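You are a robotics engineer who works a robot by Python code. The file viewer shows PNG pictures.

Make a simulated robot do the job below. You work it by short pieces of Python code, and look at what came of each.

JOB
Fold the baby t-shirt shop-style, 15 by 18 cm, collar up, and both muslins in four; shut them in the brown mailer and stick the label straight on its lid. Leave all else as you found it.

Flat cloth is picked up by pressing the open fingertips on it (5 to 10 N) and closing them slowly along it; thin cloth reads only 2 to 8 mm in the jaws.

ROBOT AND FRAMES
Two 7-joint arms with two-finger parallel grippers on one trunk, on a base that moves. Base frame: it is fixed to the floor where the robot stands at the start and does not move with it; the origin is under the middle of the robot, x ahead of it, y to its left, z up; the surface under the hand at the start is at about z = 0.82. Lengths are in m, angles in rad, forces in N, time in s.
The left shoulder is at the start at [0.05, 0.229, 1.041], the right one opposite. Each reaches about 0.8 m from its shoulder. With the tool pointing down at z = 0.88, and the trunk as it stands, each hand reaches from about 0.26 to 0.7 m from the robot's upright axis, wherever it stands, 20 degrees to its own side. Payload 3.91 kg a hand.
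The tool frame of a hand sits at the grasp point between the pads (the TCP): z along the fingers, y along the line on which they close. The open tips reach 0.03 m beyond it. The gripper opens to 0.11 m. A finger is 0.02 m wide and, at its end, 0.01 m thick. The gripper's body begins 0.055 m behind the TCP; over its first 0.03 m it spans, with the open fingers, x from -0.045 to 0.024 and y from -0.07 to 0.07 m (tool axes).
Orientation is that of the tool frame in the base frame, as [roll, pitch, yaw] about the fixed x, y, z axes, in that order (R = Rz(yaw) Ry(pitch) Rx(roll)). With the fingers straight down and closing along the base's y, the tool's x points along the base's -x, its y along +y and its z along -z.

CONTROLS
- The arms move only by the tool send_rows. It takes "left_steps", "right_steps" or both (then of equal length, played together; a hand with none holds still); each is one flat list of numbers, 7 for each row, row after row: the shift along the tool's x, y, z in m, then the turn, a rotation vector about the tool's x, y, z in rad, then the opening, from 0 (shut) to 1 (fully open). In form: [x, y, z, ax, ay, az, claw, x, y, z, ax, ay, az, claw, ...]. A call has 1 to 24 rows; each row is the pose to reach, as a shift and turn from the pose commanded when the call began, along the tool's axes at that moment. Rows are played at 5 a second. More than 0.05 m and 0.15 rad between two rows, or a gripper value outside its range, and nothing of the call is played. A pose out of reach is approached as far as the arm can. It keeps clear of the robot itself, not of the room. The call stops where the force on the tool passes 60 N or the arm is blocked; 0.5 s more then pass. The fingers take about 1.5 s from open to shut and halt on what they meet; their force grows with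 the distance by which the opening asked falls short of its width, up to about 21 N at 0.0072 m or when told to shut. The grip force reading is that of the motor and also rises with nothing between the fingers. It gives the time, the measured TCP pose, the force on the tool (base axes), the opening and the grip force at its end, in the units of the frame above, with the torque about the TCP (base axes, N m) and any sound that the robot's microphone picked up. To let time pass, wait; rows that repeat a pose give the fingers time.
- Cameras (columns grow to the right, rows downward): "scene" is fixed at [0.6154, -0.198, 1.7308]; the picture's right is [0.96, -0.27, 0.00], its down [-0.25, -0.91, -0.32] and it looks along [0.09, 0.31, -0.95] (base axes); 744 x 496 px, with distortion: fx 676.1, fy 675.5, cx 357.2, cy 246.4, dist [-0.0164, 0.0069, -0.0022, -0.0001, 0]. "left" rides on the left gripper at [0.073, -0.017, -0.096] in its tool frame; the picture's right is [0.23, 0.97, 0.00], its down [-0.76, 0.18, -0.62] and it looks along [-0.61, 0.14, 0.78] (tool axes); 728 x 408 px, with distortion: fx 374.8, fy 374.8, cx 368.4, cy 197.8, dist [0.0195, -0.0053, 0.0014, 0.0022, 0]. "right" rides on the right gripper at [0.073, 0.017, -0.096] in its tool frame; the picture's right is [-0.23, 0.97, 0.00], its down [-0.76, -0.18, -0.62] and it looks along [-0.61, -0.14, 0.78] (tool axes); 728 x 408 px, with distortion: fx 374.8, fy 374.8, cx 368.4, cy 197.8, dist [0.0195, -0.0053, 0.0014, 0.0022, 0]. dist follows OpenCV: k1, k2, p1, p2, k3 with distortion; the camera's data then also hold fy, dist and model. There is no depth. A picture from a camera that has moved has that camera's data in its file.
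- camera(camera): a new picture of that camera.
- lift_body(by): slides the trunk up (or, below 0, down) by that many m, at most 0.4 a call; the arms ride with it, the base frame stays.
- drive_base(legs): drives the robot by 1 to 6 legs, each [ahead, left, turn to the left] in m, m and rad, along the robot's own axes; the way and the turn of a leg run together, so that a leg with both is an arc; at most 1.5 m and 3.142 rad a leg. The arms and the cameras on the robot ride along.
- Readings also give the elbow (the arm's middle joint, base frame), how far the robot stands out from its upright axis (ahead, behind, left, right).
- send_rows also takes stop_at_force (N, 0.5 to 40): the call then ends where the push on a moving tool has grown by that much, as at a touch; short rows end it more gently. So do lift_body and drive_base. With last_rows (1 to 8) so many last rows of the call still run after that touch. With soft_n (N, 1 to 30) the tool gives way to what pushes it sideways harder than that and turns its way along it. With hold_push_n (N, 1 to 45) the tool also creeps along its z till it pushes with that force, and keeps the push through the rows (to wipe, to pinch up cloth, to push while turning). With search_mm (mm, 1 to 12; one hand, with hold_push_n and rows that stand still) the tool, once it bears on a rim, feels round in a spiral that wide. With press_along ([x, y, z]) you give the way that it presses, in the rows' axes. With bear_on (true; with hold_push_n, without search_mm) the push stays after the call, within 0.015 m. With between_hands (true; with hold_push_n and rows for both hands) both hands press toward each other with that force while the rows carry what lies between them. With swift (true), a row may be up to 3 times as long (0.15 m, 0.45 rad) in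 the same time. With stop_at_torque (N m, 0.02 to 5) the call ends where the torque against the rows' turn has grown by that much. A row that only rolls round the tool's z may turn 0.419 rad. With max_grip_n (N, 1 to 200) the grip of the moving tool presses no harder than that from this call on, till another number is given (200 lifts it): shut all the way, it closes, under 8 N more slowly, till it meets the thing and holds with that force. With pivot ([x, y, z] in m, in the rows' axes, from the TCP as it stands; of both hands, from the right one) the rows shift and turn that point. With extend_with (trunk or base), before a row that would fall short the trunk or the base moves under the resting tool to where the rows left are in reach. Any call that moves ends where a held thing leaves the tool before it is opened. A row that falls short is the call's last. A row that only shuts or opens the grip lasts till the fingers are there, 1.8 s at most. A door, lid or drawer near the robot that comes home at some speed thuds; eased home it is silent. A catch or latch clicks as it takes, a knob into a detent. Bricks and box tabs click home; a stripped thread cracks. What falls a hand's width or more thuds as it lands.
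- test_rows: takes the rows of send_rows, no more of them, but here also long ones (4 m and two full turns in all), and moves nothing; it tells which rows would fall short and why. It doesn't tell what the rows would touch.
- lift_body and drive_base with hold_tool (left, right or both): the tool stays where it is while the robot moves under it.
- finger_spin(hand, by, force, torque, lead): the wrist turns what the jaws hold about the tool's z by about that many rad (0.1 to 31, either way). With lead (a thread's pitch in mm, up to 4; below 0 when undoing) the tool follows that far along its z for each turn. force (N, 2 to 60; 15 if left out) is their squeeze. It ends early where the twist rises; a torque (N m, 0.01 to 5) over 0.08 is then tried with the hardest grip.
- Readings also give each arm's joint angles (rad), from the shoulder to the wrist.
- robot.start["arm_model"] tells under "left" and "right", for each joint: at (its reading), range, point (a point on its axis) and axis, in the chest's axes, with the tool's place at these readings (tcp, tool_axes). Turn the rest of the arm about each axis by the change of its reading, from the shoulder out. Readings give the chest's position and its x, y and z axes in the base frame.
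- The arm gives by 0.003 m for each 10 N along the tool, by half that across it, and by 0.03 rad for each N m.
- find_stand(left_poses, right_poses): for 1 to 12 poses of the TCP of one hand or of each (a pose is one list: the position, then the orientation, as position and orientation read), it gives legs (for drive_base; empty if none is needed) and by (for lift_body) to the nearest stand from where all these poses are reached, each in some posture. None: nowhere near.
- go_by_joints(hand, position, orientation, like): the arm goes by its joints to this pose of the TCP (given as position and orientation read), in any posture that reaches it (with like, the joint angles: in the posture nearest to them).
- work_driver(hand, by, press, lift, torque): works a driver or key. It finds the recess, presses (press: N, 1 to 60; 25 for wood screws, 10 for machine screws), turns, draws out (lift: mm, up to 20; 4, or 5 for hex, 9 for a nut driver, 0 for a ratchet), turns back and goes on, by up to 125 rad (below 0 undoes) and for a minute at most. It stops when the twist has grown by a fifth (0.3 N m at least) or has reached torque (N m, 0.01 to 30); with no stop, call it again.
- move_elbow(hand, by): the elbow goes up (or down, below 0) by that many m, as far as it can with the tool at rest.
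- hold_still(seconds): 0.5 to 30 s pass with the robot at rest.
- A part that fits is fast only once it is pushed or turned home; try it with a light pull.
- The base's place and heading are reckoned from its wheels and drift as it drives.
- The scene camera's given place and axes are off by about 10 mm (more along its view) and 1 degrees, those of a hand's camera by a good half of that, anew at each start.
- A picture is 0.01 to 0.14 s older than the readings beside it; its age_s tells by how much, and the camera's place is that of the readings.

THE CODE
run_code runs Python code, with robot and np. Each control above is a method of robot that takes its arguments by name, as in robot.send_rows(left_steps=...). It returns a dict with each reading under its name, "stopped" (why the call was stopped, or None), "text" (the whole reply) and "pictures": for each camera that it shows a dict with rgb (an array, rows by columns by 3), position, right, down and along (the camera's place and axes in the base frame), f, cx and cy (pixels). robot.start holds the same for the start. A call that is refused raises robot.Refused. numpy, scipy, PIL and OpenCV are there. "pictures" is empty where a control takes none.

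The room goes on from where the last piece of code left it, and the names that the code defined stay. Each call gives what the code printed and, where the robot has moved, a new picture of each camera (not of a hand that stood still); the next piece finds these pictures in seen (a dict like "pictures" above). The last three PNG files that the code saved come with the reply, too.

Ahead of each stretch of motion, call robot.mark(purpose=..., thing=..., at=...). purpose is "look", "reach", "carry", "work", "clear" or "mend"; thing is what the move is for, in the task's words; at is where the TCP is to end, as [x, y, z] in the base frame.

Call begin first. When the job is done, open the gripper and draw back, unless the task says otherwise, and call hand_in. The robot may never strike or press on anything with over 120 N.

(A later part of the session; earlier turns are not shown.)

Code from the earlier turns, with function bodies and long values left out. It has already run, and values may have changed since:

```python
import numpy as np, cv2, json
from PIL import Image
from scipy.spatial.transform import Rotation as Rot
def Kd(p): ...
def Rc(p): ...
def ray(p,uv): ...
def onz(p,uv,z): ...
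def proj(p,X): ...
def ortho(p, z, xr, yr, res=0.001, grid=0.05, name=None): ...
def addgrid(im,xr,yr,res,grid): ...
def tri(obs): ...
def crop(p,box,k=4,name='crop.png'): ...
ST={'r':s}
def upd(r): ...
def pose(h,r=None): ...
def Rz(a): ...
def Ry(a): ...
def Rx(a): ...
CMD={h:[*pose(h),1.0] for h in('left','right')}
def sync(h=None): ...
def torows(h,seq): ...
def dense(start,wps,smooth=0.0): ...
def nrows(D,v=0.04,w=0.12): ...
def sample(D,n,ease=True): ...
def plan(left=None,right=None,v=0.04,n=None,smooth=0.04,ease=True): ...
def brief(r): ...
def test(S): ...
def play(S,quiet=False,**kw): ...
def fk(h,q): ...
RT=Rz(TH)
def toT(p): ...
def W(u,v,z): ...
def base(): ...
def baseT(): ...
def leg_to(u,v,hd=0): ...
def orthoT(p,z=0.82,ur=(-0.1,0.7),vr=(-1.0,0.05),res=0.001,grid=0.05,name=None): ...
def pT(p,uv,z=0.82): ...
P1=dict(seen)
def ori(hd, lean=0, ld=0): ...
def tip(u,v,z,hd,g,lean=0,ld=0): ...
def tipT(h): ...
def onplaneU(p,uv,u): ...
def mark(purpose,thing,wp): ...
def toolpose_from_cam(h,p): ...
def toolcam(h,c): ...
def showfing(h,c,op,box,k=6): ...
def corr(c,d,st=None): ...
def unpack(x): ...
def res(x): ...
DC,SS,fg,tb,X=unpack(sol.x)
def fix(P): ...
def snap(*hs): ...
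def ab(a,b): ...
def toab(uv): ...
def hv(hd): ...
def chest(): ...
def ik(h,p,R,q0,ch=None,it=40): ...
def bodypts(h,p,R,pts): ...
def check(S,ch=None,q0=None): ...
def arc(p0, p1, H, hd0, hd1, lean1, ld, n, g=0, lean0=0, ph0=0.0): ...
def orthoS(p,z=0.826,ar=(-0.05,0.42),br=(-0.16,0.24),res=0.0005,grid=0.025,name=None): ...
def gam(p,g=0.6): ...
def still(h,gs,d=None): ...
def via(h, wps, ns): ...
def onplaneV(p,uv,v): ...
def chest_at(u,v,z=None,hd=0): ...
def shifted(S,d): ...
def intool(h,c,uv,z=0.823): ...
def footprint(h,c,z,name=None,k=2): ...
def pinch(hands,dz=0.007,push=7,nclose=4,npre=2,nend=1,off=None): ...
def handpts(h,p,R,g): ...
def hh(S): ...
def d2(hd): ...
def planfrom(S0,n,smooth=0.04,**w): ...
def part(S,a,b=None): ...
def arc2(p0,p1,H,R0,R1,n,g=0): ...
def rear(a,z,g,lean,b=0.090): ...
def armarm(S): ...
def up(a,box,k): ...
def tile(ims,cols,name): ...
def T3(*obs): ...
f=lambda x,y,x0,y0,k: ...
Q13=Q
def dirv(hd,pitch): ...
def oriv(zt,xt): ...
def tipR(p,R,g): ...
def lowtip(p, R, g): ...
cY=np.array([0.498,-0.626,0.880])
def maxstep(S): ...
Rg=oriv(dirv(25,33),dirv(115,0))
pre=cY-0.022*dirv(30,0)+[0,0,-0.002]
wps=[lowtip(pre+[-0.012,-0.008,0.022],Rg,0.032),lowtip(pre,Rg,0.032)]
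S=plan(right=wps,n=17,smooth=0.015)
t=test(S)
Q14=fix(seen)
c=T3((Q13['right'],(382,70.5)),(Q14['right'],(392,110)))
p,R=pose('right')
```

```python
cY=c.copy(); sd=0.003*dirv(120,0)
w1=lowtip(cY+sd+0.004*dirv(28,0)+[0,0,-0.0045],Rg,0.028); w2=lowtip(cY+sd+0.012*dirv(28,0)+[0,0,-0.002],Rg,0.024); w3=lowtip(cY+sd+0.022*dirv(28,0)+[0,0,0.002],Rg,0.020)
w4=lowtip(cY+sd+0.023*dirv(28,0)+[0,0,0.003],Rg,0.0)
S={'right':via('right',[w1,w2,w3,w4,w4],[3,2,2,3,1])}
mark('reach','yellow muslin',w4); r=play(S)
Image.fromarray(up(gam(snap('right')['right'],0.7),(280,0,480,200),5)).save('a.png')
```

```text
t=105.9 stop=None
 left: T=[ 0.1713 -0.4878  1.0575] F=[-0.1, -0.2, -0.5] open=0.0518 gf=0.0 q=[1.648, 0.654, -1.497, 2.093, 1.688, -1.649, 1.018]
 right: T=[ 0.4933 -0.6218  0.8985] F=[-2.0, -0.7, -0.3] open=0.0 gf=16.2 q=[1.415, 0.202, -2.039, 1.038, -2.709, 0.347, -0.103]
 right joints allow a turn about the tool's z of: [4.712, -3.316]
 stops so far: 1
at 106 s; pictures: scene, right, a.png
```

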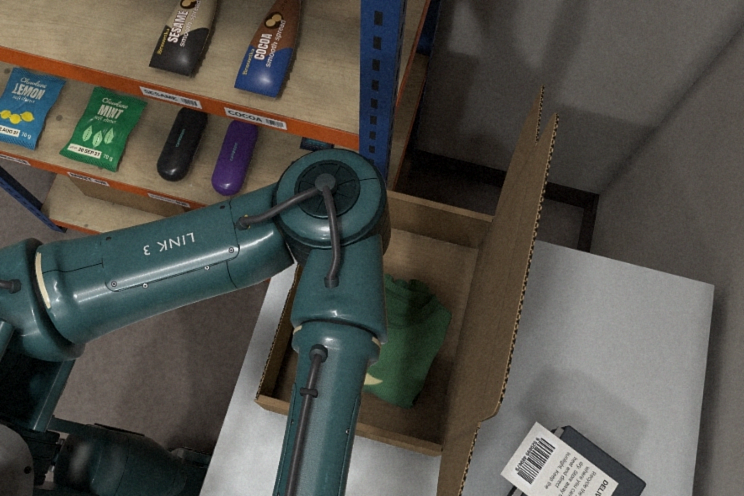

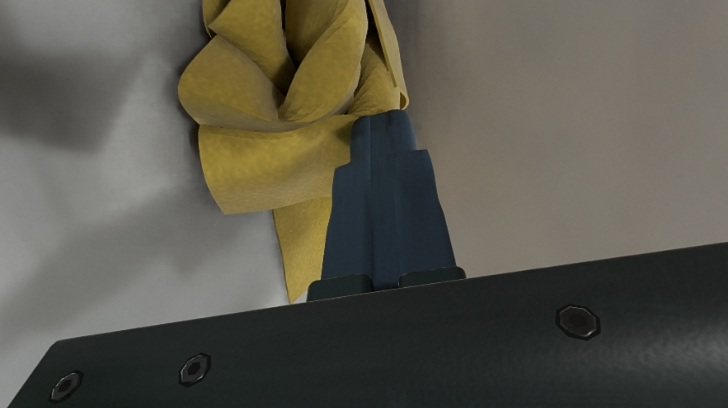

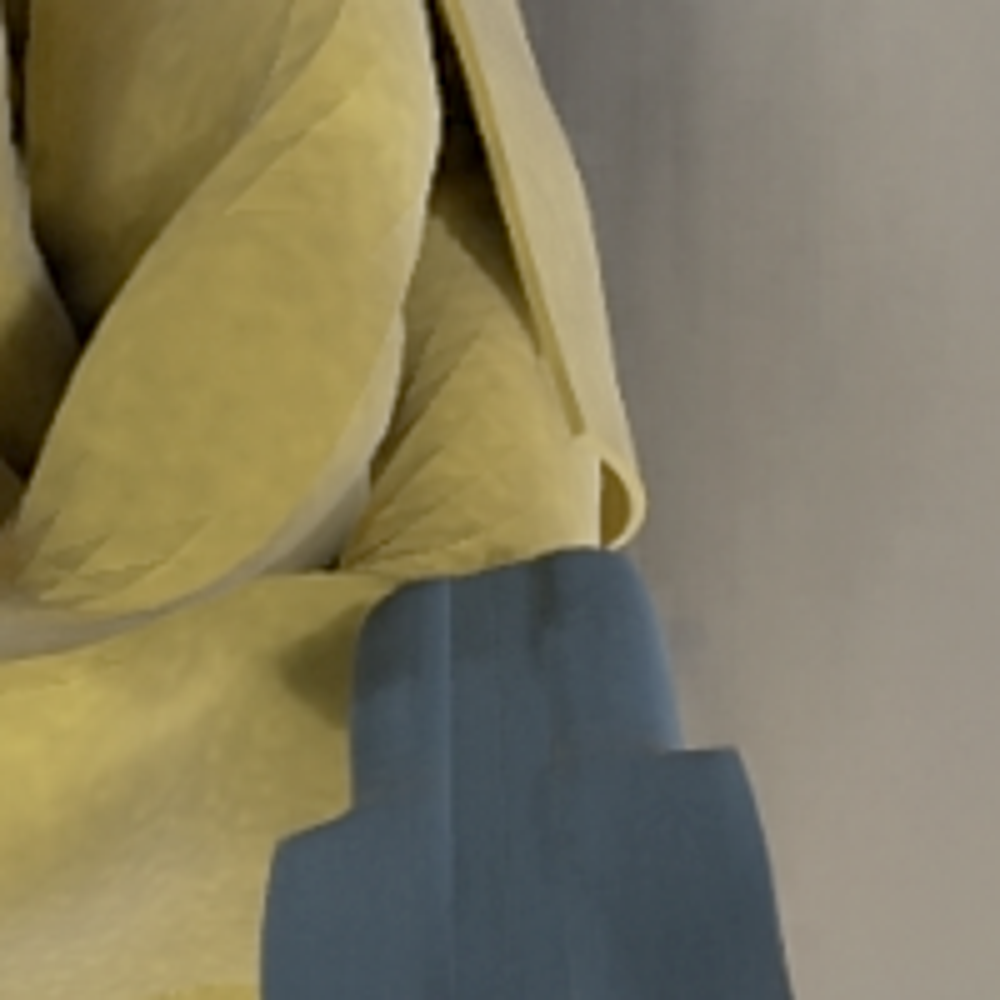

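```python
p,R,g=CMD['right']; w=(p+RT@(-0.03*dirv(28,0)+np.array([0,0,0.025])),R,0)
S={'right':via('right',[w],[4])}; mark('carry','yellow muslin',w); r=play(S)
```

```text
t=107.1 stop=None
 left: T=[ 0.1713 -0.4877  1.0575] F=[-0.1, -0.4, -0.6] open=0.0518 gf=0.1 q=[1.648, 0.654, -1.497, 2.093, 1.688, -1.649, 1.018]
 right: T=[ 0.4671 -0.6361  0.9232] F=[-1.9, -0.4, -0.1] open=0.0 gf=16.1 q=[1.471, 0.33, -2.007, 1.276, -2.747, 0.456, -0.091]
 right joints allow a turn about the tool's z of: [4.538, -3.316]
 stops so far: 1
at 107 s; pictures: scene, right
```

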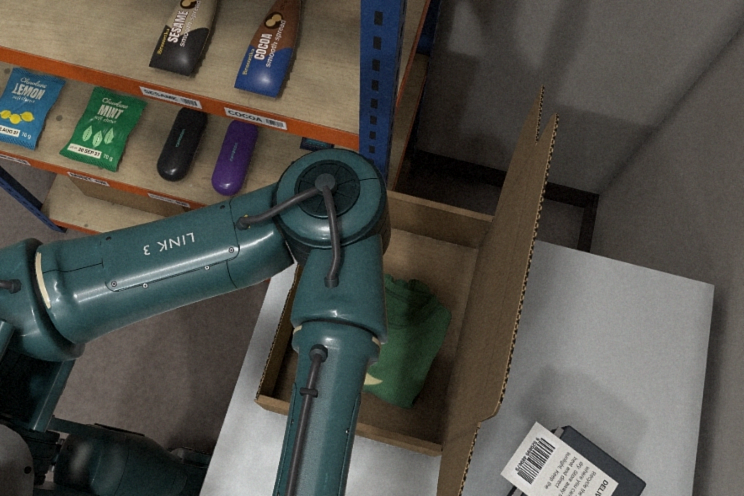

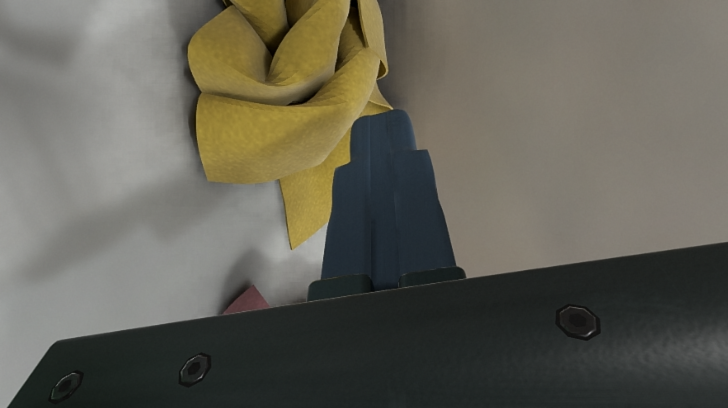

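```python
Q15=fix(seen); Image.fromarray(up(gam(Q15['right'],0.7),(160,0,440,330),3.5)).save('a.png')
print(pT(Q15['right'],[(292,249),(279,182),(327,222),(250,285),(208,182),(197,100)],0.822))
orthoT(Q15['right'],z=0.822,ur=(0.4,0.68),vr=(-0.85,-0.55),res=0.0004,grid=0.025,name='b.png');
```

```text
[[ 0.5195 -0.7071  0.822 ]
 [ 0.5124 -0.6627  0.822 ]
 [ 0.552  -0.6994  0.822 ]
 [ 0.4874 -0.7168  0.822 ]
 [ 0.4698 -0.6535  0.822 ]
 [ 0.4693 -0.6161  0.822 ]]
at 107 s; pictures: a.png, b.png
```

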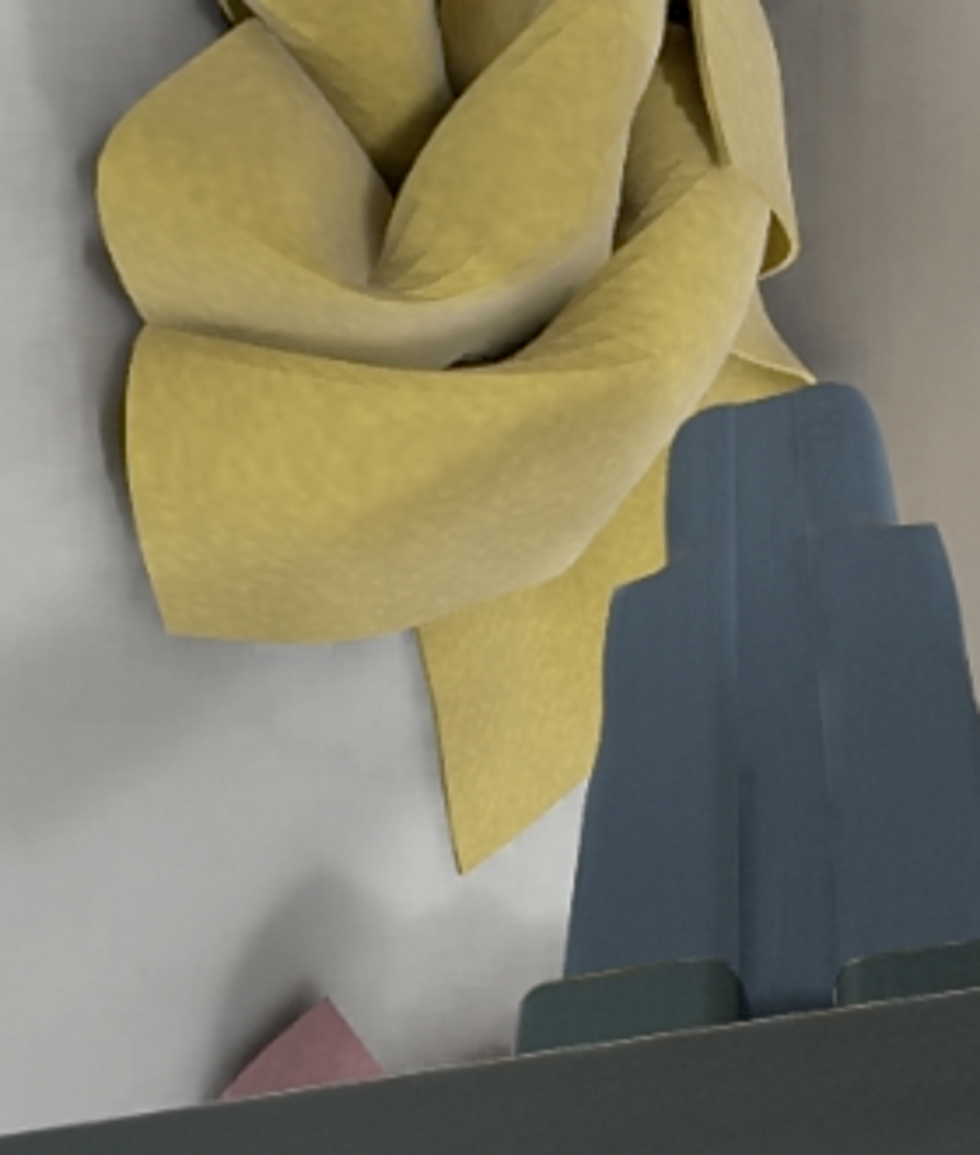

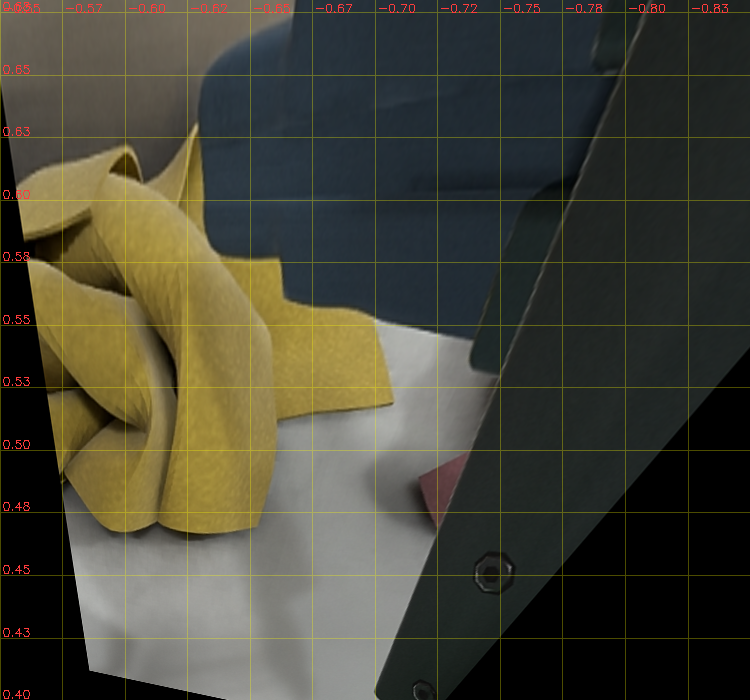

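```python
def contact(u,v,z,hd,g,lean,ld):
    # (u,v,z): middle of the fingertips' lowest edge, for a lean along the tool's x
    R=ori(hd,lean,ld); x=R[:,0] if R[2,0]>0 else -R[:,0]
    return (W(u,v,z)+(0.01*x if lean>1 else 0)-0.03*R[:,2],R,g/0.11)
g0=np.array([0.5195,-0.707])+0.010*d2(12)+0.017*d2(100)
wps=[contact(g0[0]-0.012,g0[1]-0.002,0.885,-169,0.028,37,11),contact(*g0,0.838,-169,0.028,37,11)]
S=plan(right=wps,n=16,smooth=0.015); check(S); maxstep(S); t=test(S)
if 'every row' in t['text']:
    mark('mend','yellow muslin',wps[-1]); r=play(S)
    Q=snap('right'); print(pT(Q['right'],[(400,100)],0.822))
```

```text
right ikerr 0.0001 {'lid': (0.184, 0), 'wall': (0.27, 0), 'printer': (0.198, 0), 'shelf': (0.658, 0)} lowest body z 0.889 q [ 1.23  0.13 -1.52  0.67 -2.11  0.73  0.53] elbow [ 0.1471 -0.8458  1.0999]
right maxstep 0.031 0.138
every row is in reach
t=110.8 stop=None
 left: T=[ 0.1713 -0.4878  1.0576] F=[-0.3, -0.2, -0.5] open=0.0518 gf=0.0 q=[1.648, 0.654, -1.497, 2.093, 1.688, -1.649, 1.018]
 right: T=[ 0.5165 -0.6892  0.8637] F=[-1.0, -0.6, 0.0] open=0.0276 gf=0.2 q=[1.22, 0.113, -1.492, 0.639, -2.122, 0.726, 0.511]
 right joints allow a turn about the tool's z of: [2.618, -3.491]
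 stops so far: 1
[ 0.5504 -0.6922  0.822 ]
at 111 s; pictures: scene, right
```

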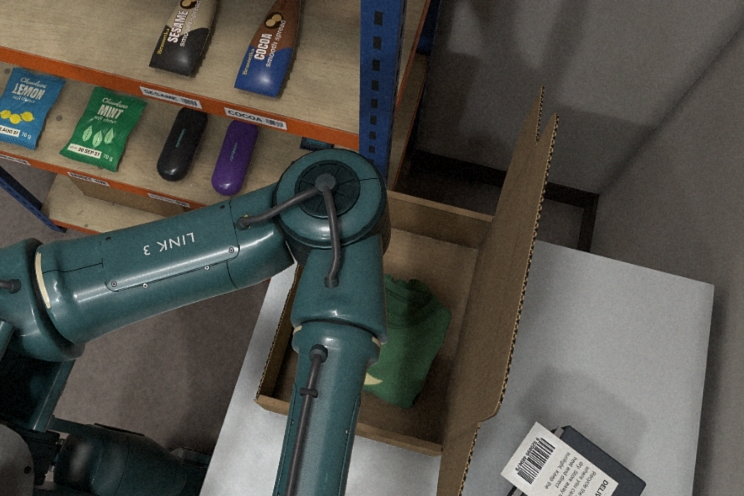

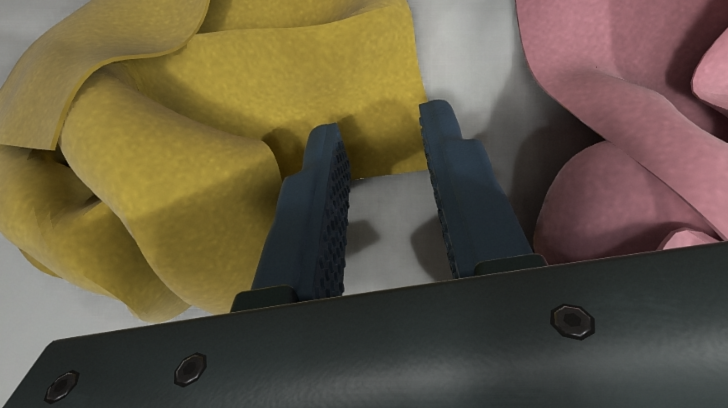

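```python
def contacts(h):
    p,R=pose(h); w=ST['r'][h+'_opening']; sx=-1 if R[2,0]>0 else 1
    return [toT(p+R@np.array([sx*0.01,sy*w/2,0.03])) for sy in(-1,1)]
print(pT(Q['right'],[(412,20),(425,95),(356,179),(425,170)],0.821)); print(contacts('right'))
```

```text
[[ 0.5823 -0.6966  0.821 ]
 [ 0.5524 -0.7021  0.821 ]
 [ 0.5184 -0.6739  0.821 ]
 [ 0.5221 -0.7025  0.821 ]]
[array([ 0.5236, -0.6739,  0.8336]), array([ 0.5289, -0.701 ,  0.8337])]
at 111 s; pictures: none, as the robot has not moved
```

```python
def pinch(hands,dz=0.007,push=7,nclose=4,npre=2,nend=1,off=None,vertical=False):
    S={}
    for h,hd in hands.items():
        p,R,g=CMD[h]; w=g*0.11; seq=[]; p=p+(np.zeros(3) if not off or h not in off else off[h])
        d=dz[h] if isinstance(dz,dict) else dz
        for i in range(npre): seq.append((p+np.array([0,0,-d]),R,g))
        for i in range(1,nclose+1):
            f=i/nclose; sh=np.zeros(3) if hd is None else hv(hd)*min(w*f,w-0.004)/2
            seq.append((p+np.array([0,0,-d])+sh,R,g*(1-f)))
        seq+= [seq[-1]]*nend
        S[h]=seq
    kw={}
    if vertical: kw['press_along']=[float(x) for x in R.T@np.array([0,0,-1.])]
    r=play(S,hold_push_n=push,**kw)
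    for h in hands: print(h,'tip',tipT(h))
    return r
mark('reach','yellow muslin',CMD['right'][0]+[0,0,-0.01])
r=pinch({'right':101},dz=0.008,nclose=5,off={'right':0.004*hv(11)},vertical=True)
```

```text
t=117.3 stop=None
 left: T=[ 0.1706 -0.4878  1.0577] F=[0.0, -0.2, -0.5] open=0.0518 gf=0.0 q=[1.648, 0.654, -1.497, 2.093, 1.688, -1.649, 1.018]
 right: T=[ 0.519  -0.6771  0.857 ] F=[-2.8, -0.9, 7.7] open=0.0068 gf=9.5 q=[1.21, 0.051, -1.491, 0.546, -2.115, 0.691, 0.487]
 right joints allow a turn about the tool's z of: [2.618, -3.491]
 stops so far: 1
right tip [ 0.5369 -0.6736  0.8332]
at 117 s; pictures: scene, right
```

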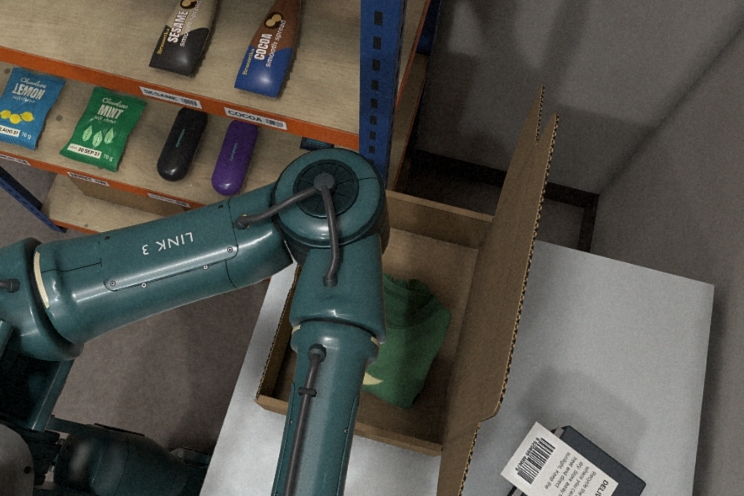

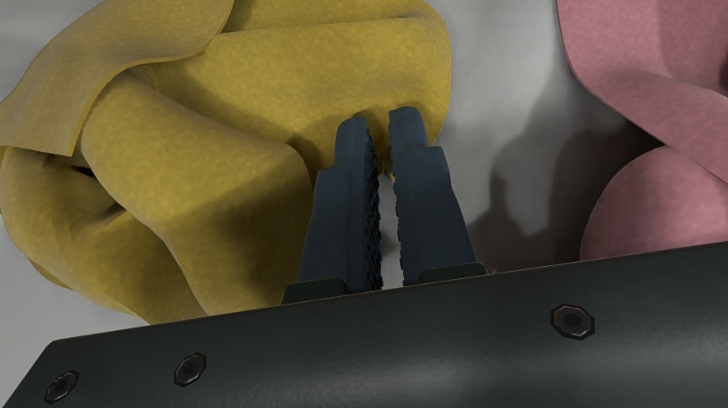

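```python
wr=[tip(0.52,-0.665,0.95,-169,0,40,11),tip(0.43,-0.69,1.12,-169,0,48,11),tip(0.33,-0.75,1.28,-169,0,58,11)]
wl=[tip(0.215,-0.555,1.0,-60,0.05,55,-60)]
S=plan(right=wr,left=wl,n=20,smooth=0.05); armarm(S); check(S); maxstep(S); t=test(S)
if 'every row' in t['text']:
    mark('carry','yellow muslin',wr[-1]); r=play(S)
```

```text
arm-arm min 0.187 at 7
left ikerr 0.0 {'lid': (0.053, 18), 'wall': (0.109, 19), 'printer': (0.205, 19), 'shelf': (0.076, 19)} lowest body z 0.989 q [ 1.24  1.01 -1.51  2.32  0.9  -0.62  0.48] elbow [ 0.0319 -0.1136  1.1447]
right ikerr 0.0001 {'lid': (0.235, 9), 'wall': (0.331, 3), 'printer': (0.214, 0), 'shelf': (0.706, 10)} lowest body z 0.883 q [ 1.84  0.84 -1.19  2.04 -2.    1.45  0.98] elbow [ 0.0618 -1.0435  1.2673]
left maxstep 0.004 0.066
right maxstep 0.03 0.026
every row is in reach
t=121.8 stop=None
 left: T=[ 0.2033 -0.5316  1.014 ] F=[0.0, -0.3, -0.5] open=0.0518 gf=0.1 q=[1.248, 1.018, -1.518, 2.318, 0.929, -0.621, 0.459]
 right: T=[ 0.308  -0.7543  1.2939] F=[-2.0, -0.6, -0.7] open=0.0022 gf=20.7 q=[1.822, 0.829, -1.169, 2.023, -1.993, 1.468, 0.967]
 left joints allow a turn about the tool's z of: [4.887, -3.491]
 right joints allow a turn about the tool's z of: [2.443, -4.014]
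 stops so far: 1
at 122 s; pictures: scene, right, left
```

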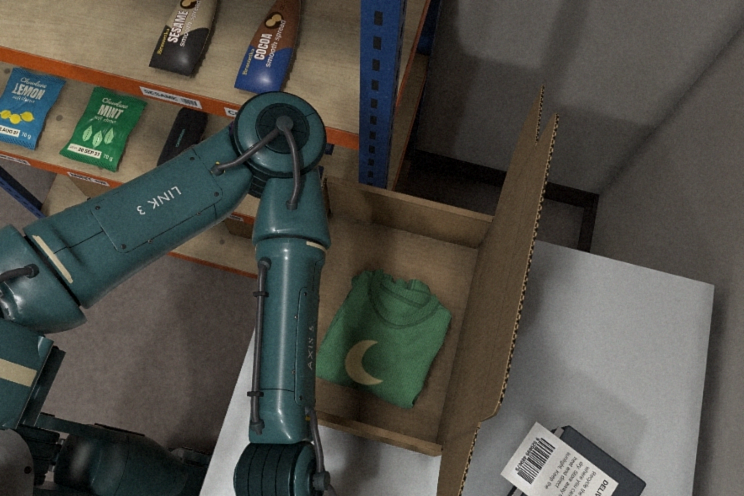

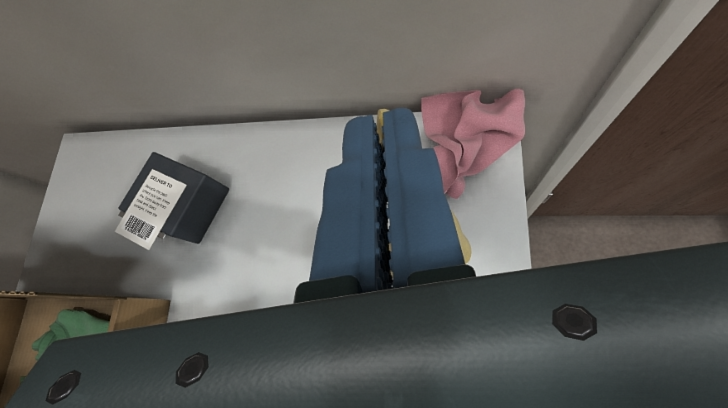

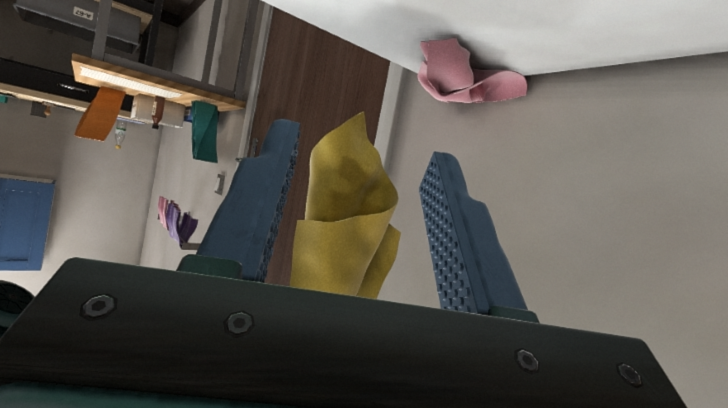

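```python
Q16=snap('scene','left','right')
Image.fromarray(up(gam(Q16['left'],0.7),(260,90,440,310),4)[::-1,::-1]).save('a.png')
orthoT(Q16['scene'],z=0.84,ur=(0.0,0.33),vr=(-0.35,0.0),res=0.0004,grid=0.025,name='b.png');
def near_axis(c,uv,ax):
    r=ray(c,uv)@RT; o=toT(c['position']); t=((np.array(ax)-o[:2])@r[:,:2].T)/(r[:,:2]**2).sum(1); return o+r*t[:,None]
print(tipT('right')); print(near_axis(Q16['left'],[(363,112),(297,220),(400,232),(398,197),(310,153)],tipT('right')[:2]))
```

```text
[ 0.3327 -0.7494  1.2776]
[[ 0.3453 -0.7405  0.9381]
 [ 0.3068 -0.7634  1.057 ]
 [ 0.3864 -0.6973  1.0489]
 [ 0.3812 -0.7045  1.0152]
 [ 0.3073 -0.7632  0.9888]]
at 126 s; pictures: a.png, b.png
```

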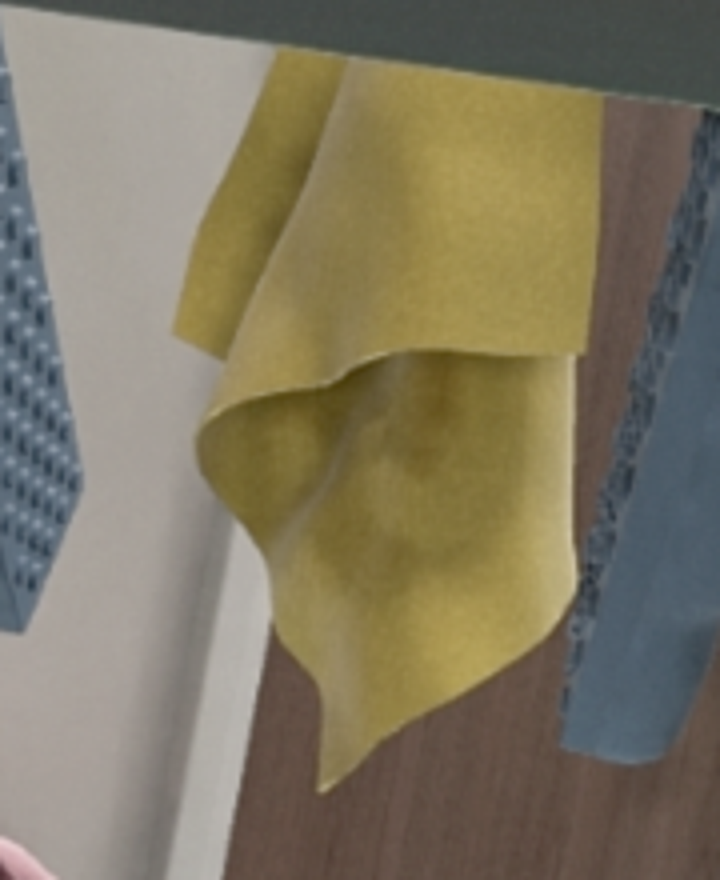

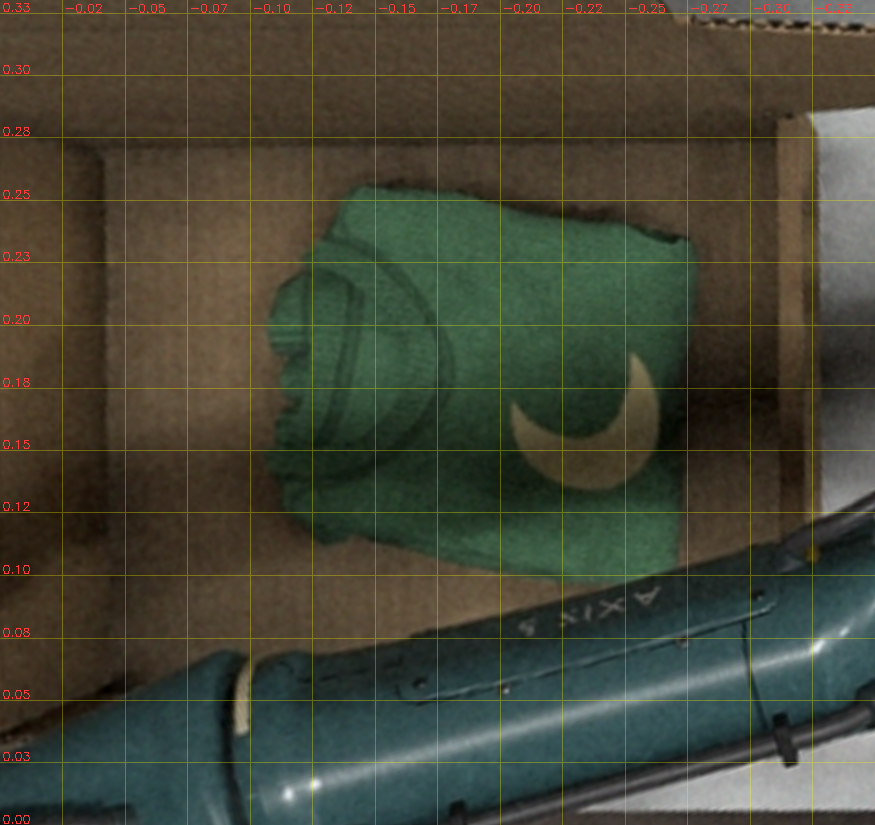

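```python
Image.fromarray(up(gam(Q16['left'],0.7),(0,0,300,280),4.5)[::-1,::-1]).save('a.png')
Image.fromarray(up(gam(Q16['right'],0.8),(90,70,560,270),3)).save('b.png')
```

```text
at 126 s; pictures: a.png, b.png
```

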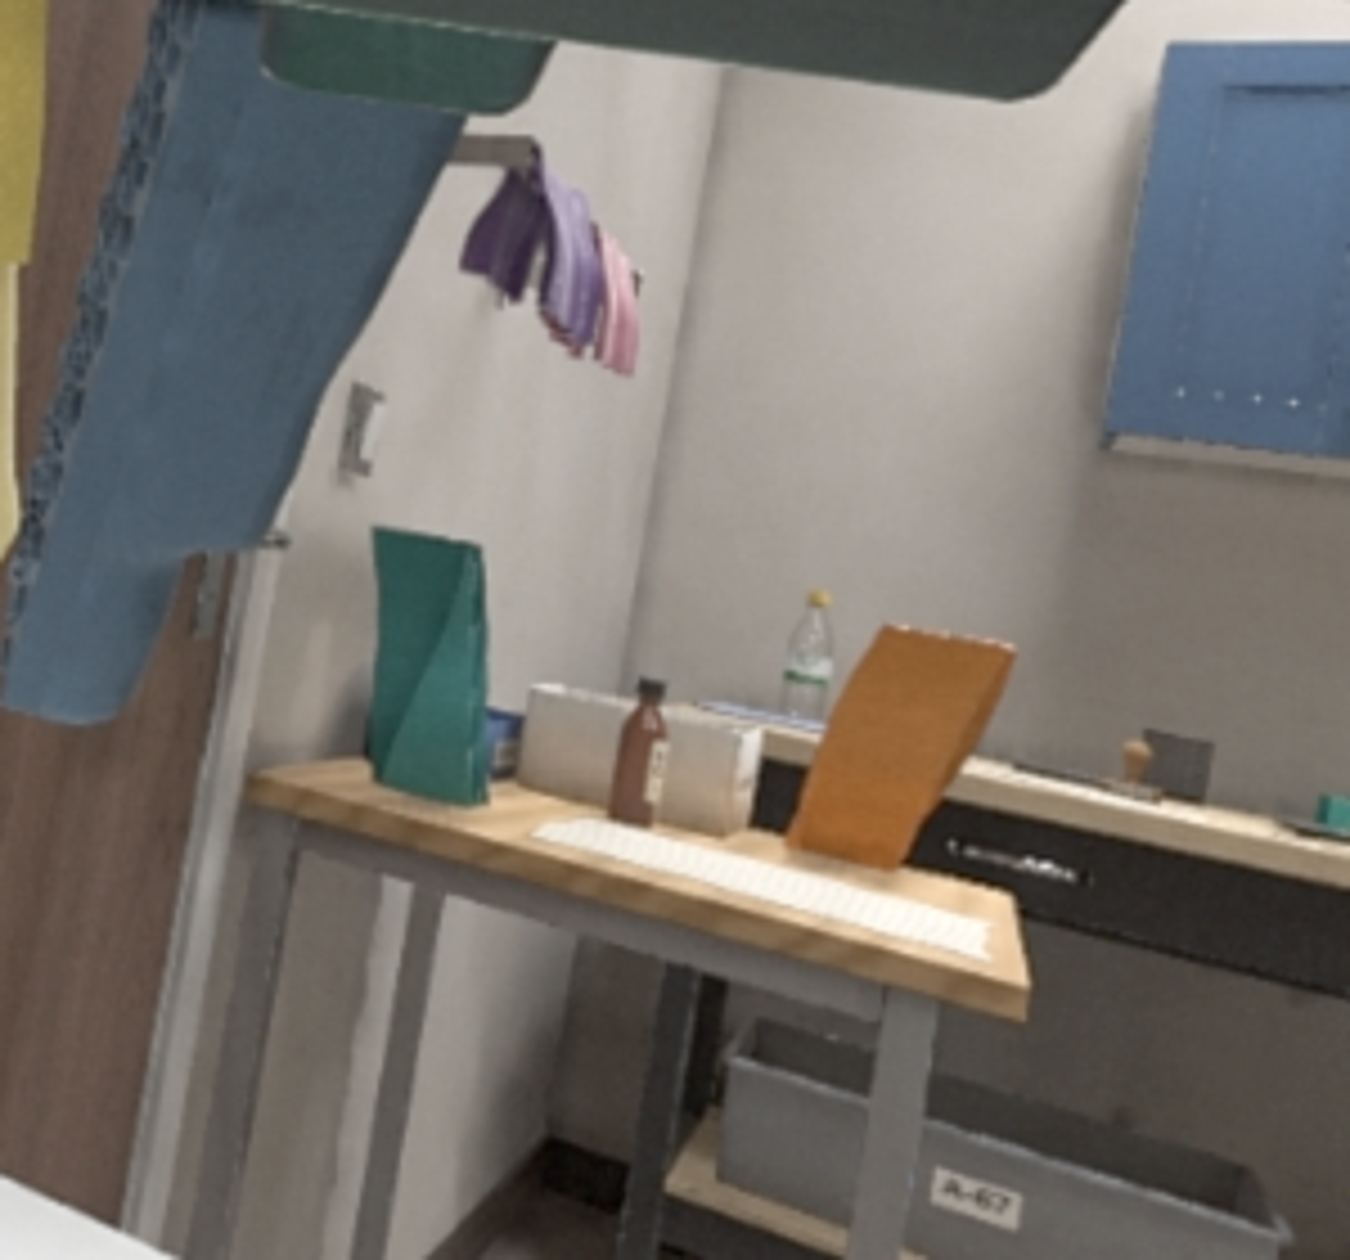

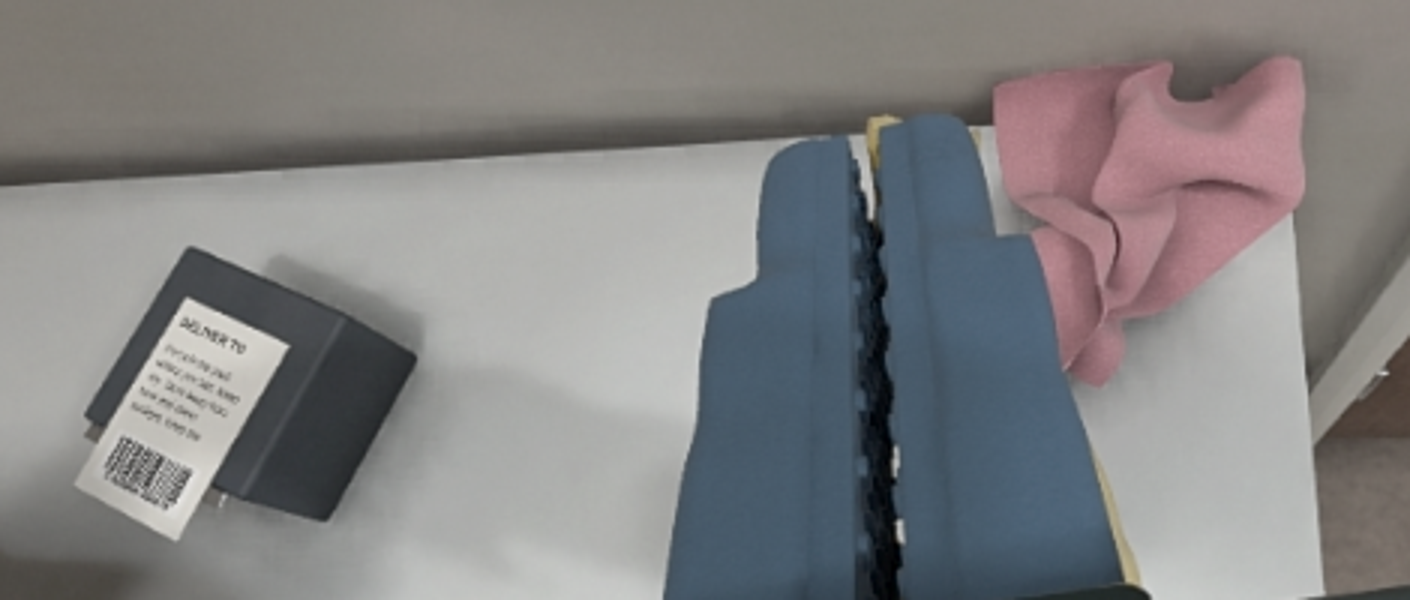

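```python
ims=[robot.camera(camera='left')['pictures']['left']['rgb'].astype(float) for _ in range(6)]
avg=np.mean(ims,0)
cr=avg[50:110,70:200]; cr=np.clip((cr-120)*255/135,0,255).astype(np.uint8)
Image.fromarray(cv2.resize(cr,None,fx=11,fy=11,interpolation=cv2.INTER_LANCZOS4)[::-1,::-1]).save('a.png')
g=lambda x,y:(300-x/4.5-0.5,280-y/4.5-0.5)
for z in(0.75,0.8,0.85,0.9):
    print(z,pT(Q16['left'],[g(533,833),g(575,820),g(990,920),g(990,958),g(250,783),g(1028,990),g(1013,893)],z)[:,:2].round(2).tolist())
print(pT(corr(P1['right'],DC['right']),[(55,77),(140,183),(20,211)],0.0))
```

```text
0.75 [[0.52, -2.62], [0.52, -2.87], [0.1, -2.97], [0.1, -2.61], [0.76, -2.37], [0.07, -2.44], [0.08, -3.39]]
0.8 [[0.44, -2.19], [0.44, -2.39], [0.11, -2.47], [0.1, -2.18], [0.64, -1.99], [0.08, -2.05], [0.09, -2.81]]
0.85 [[0.36, -1.76], [0.36, -1.91], [0.11, -1.97], [0.11, -1.75], [0.51, -1.61], [0.09, -1.65], [0.1, -2.23]]
0.9 [[0.29, -1.33], [0.29, -1.43], [0.12, -1.47], [0.12, -1.32], [0.39, -1.23], [0.1, -1.26], [0.11, -1.65]]
[[ 0.1401 -1.9567  0.    ]
 [ 0.5921 -1.9498  0.    ]
 [ 0.6016 -2.5381  0.    ]]
at 126 s; pictures: a.png
```

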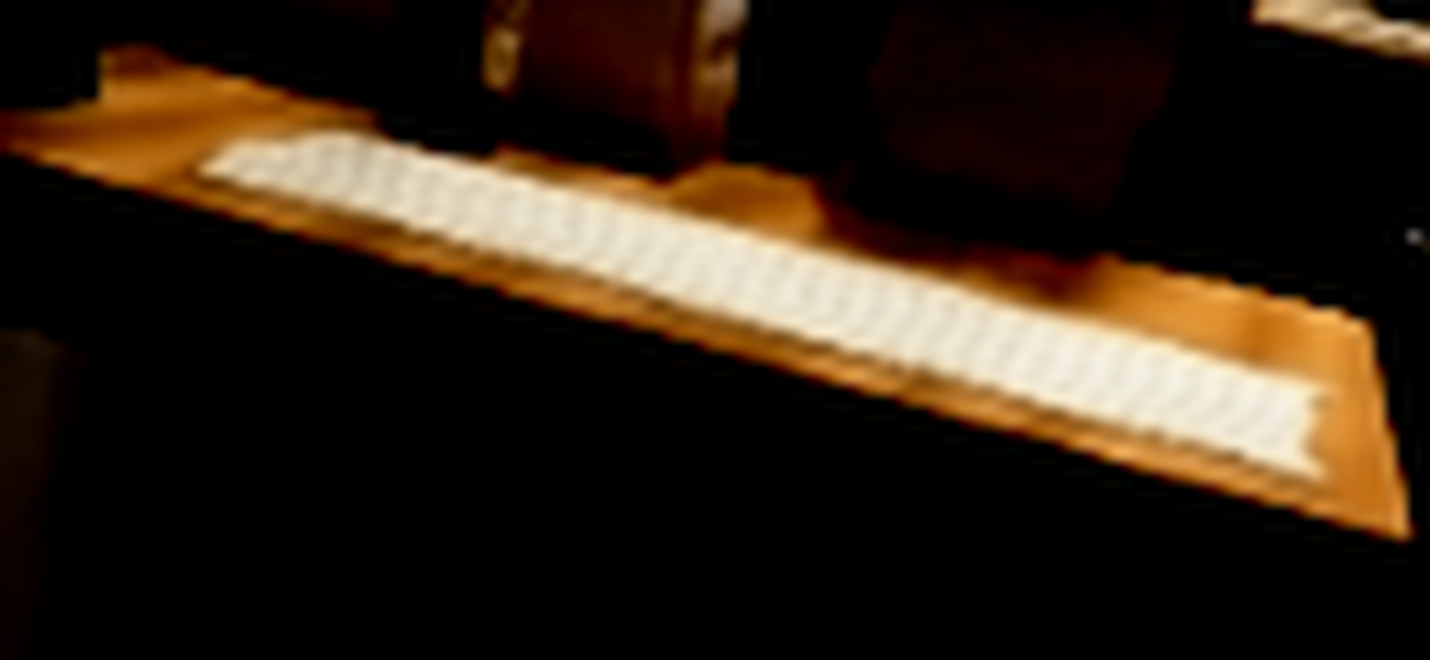

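```python
Rb=pose('right'); wr=[tip(0.33,-0.74,1.235,-169+75,0,58,11+75)]
S=plan(right=wr,n=14); check(S); maxstep(S); t=test(S)
if 'every row' in t['text']:
    mark('carry','yellow muslin',wr[-1]); r=play(S)
    import time; time.sleep(1.0)
    Q17=snap('left'); Image.fromarray(up(gam(Q17['left'],0.7),(260,50,460,310),4)[::-1,::-1]).save('a.png')
```

```text
right ikerr 0.0 {'lid': (0.351, 0), 'wall': (0.537, 0), 'printer': (0.526, 0), 'shelf': (0.735, 0)} lowest body z 1.136 q [ 1.5   0.79 -0.94  1.37 -0.96  1.46 -0.8 ] elbow [ 0.0828 -1.0331  1.1961]
right maxstep 0.004 0.108
every row is in reach
t=128.9 stop=None
 left: T=[ 0.2034 -0.5315  1.0142] F=[-0.1, -0.4, -0.5] open=0.0518 gf=0.1 q=[1.246, 1.018, -1.518, 2.318, 0.927, -0.621, 0.461]
 right: T=[ 0.3307 -0.7646  1.2487] F=[-1.3, 0.5, -0.2] open=0.0019 gf=20.8 q=[1.487, 0.777, -0.922, 1.365, -0.977, 1.466, -0.792]
 right joints allow a turn about the tool's z of: [4.014, -2.269]
 stops so far: 1
at 130 s; pictures: scene, right, a.png
```

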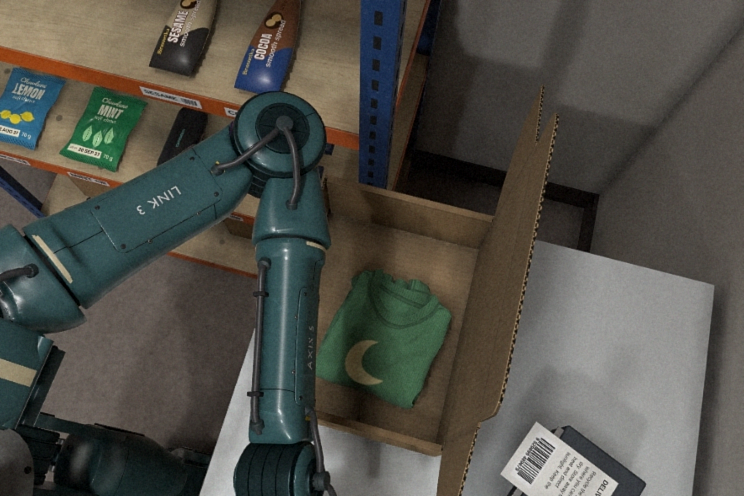

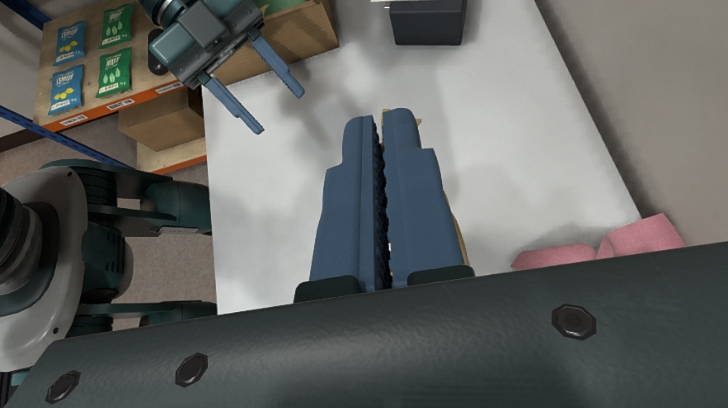

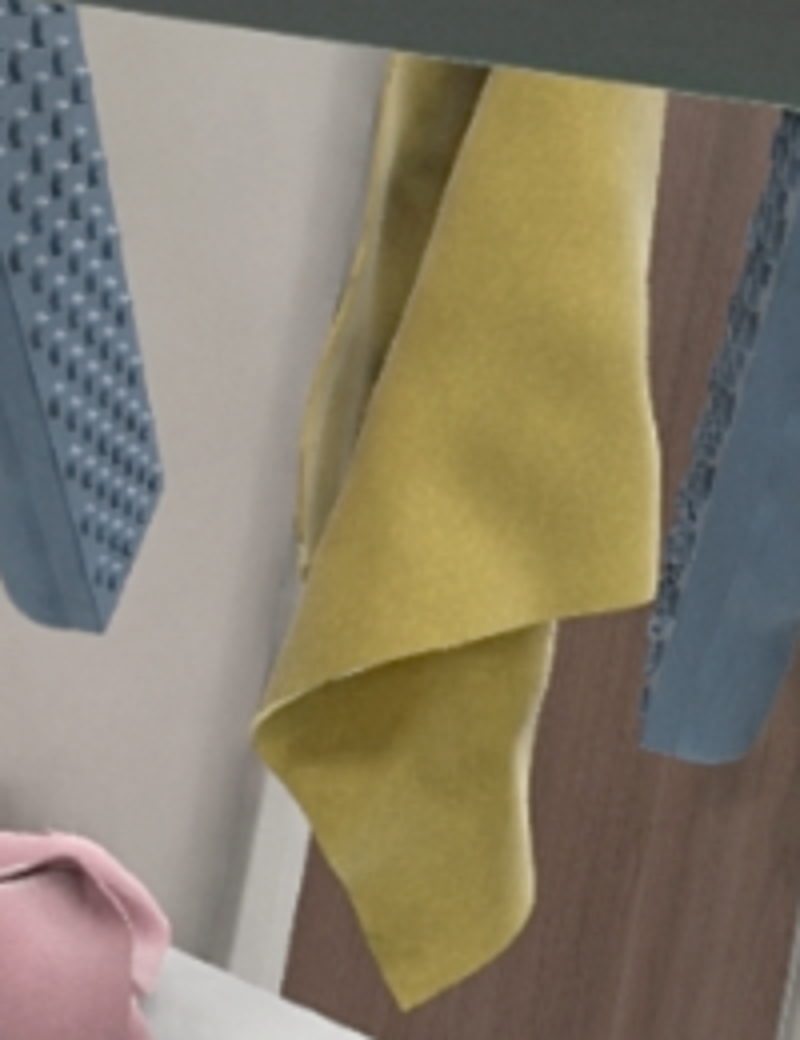

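```python
def moved(c,A,B):
    # camera c carried along with the hand's motion from pose A to pose B
    Rm=B[1]@A[1].T; e=dict(c); e['position']=B[0]+Rm@(np.array(c['position'])-A[0]); e['right'],e['down'],e['along']=Rc(c)@Rm.T; return e
v16=moved(Q16['left'],Rb,pose('right'))
g16=lambda x,y:(440-x/4-0.5,310-y/4-0.5); g17=lambda x,y:(460-x/4-0.5,310-y/4-0.5)
low=T3((v16,g16(323,793)),(Q17['left'],g17(405,1010)))
B=T3((v16,g16(173,333)),(Q17['left'],g17(303,572)))
Bk=T3((v16,g16(198,235)),(Q17['left'],g17(303,430)))
lobe=T3((v16,g16(215,415)),(Q17['left'],g17(400,660)))
lobe2=T3((v16,g16(200,460)),(Q17['left'],g17(255,730)))
print(toT(Q17['left']['position']),tipT('right'))
print(np.linalg.norm(B-tipT('right')),np.linalg.norm(low-tipT('right')))
Qr=fix(seen); print(proj(Qr['right'],W(*B)))
```

```text
[ 0.3193 -0.7277  0.8945] [[0.2, -0.5], [-0.1, 0.6]]
[ 0.3201 -0.663   0.9969] [[1.3, -5.2], [-2.2, 6.8]]
[ 0.3264 -0.6623  1.025 ] [[0.9, -5.1], [-2.4, 6.3]]
[ 0.3088 -0.6851  0.9793] [[0.7, -2.6], [-0.9, 3.2]]
[ 0.3317 -0.6711  0.9637] [[2.3, -6.4], [-2.3, 8.6]]
[ 0.1264 -0.4294  1.0049] [ 0.3325 -0.7392  1.2327]
0.24811658549963955 0.338652816317833
[[394.97   181.0616]]
at 130 s; pictures: none, as the robot has not moved
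```

```python
Q18=snap('left','right')
tile([up(gam(Q18['right'],0.7),(360,80,490,300),4.5),up(gam(Q18['left'],0.7),(290,50,450,290),4.1)[::-1,::-1]],2,'a.png')
T3((Q18['right'],(421,119)),(Q18['left'],g17(303,572)))
o=np.array(Q18['left']['position']); r_=ray(Q18['left'],g17(303,572))[0]
for t in np.arange(0.27,0.37,0.02): print(toT(o+t*r_),proj(Q18['right'],o+t*r_))
```

```text
[ 0.3368 -0.6332  1.0046] [[-17.7, 29.1], [36.5, 23.9]]
[ 0.299  -0.6367  0.9927] [[370.9973 165.2856]]
[ 0.3118 -0.652   0.9918] [[385.729  175.3753]]
[ 0.3246 -0.6674  0.9909] [[400.9474 185.795 ]]
[ 0.3374 -0.6827  0.99  ] [[416.6815 196.5642]]
[ 0.3502 -0.6981  0.9891] [[432.9628 207.7042]]
at 130 s; pictures: a.png
```

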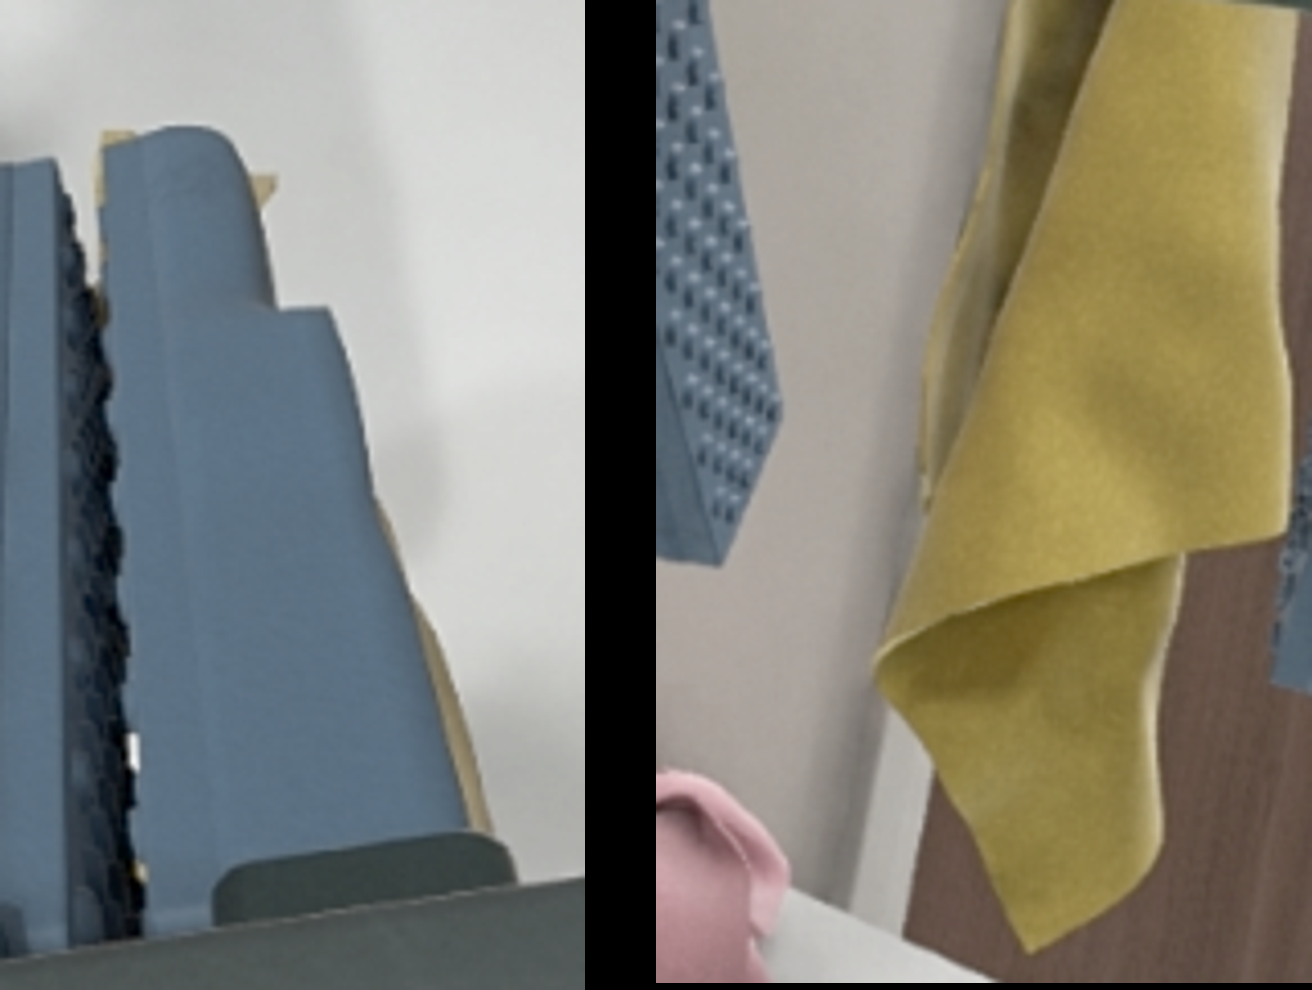

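```python
B=T3((v16,g16(173,333)),(Q17['left'],g17(299,535)))
RB=oriv(dirv(-58,22),[0,0,-1])
w=tipR(B+[0,0,0.012]-0.04*dirv(-58,0),RB,0.032)
S=plan(left=[w],n=7); armarm(S); check(S); maxstep(S); t=test(S)
if 'every row' in t['text']:
    mark('reach','yellow muslin',w); r=play(S); Q19=snap('left')
    Image.fromarray(up(gam(Q19['left'],0.7),(240,0,500,310),3.5)[::-1,::-1]).save('a.png'); print(proj(Q19['left'],W(*B)))
```

```text
[ 0.3227 -0.662   1.0006] [[0.5, -2.1], [-0.8, 2.7]]
arm-arm min 0.23 at 6
left ikerr 0.0 {'lid': (0.038, 6), 'wall': (0.113, 0), 'printer': (0.187, 5), 'shelf': (0.08, 0)} lowest body z 0.966 q [ 1.13  0.73 -1.41  2.    0.68 -0.46  0.58] elbow [ 0.0829 -0.1755  1.0991]
left maxstep 0.018 0.038
every row is in reach
t=131.7 stop=None
 left: T=[ 0.2876 -0.6025  1.0197] F=[0.0, -0.3, -0.5] open=0.031 gf=0.0 q=[1.119, 0.728, -1.407, 1.993, 0.719, -0.452, 0.541]
 right: T=[ 0.3306 -0.7644  1.2488] F=[-1.3, 0.5, -0.1] open=0.0019 gf=20.9 q=[1.489, 0.777, -0.923, 1.367, -0.979, 1.466, -0.791]
 left joints allow a turn about the tool's z of: [5.76, -3.491]
 stops so far: 1
[[354.0864 127.0819]]
at 132 s; pictures: scene, left, a.png
```

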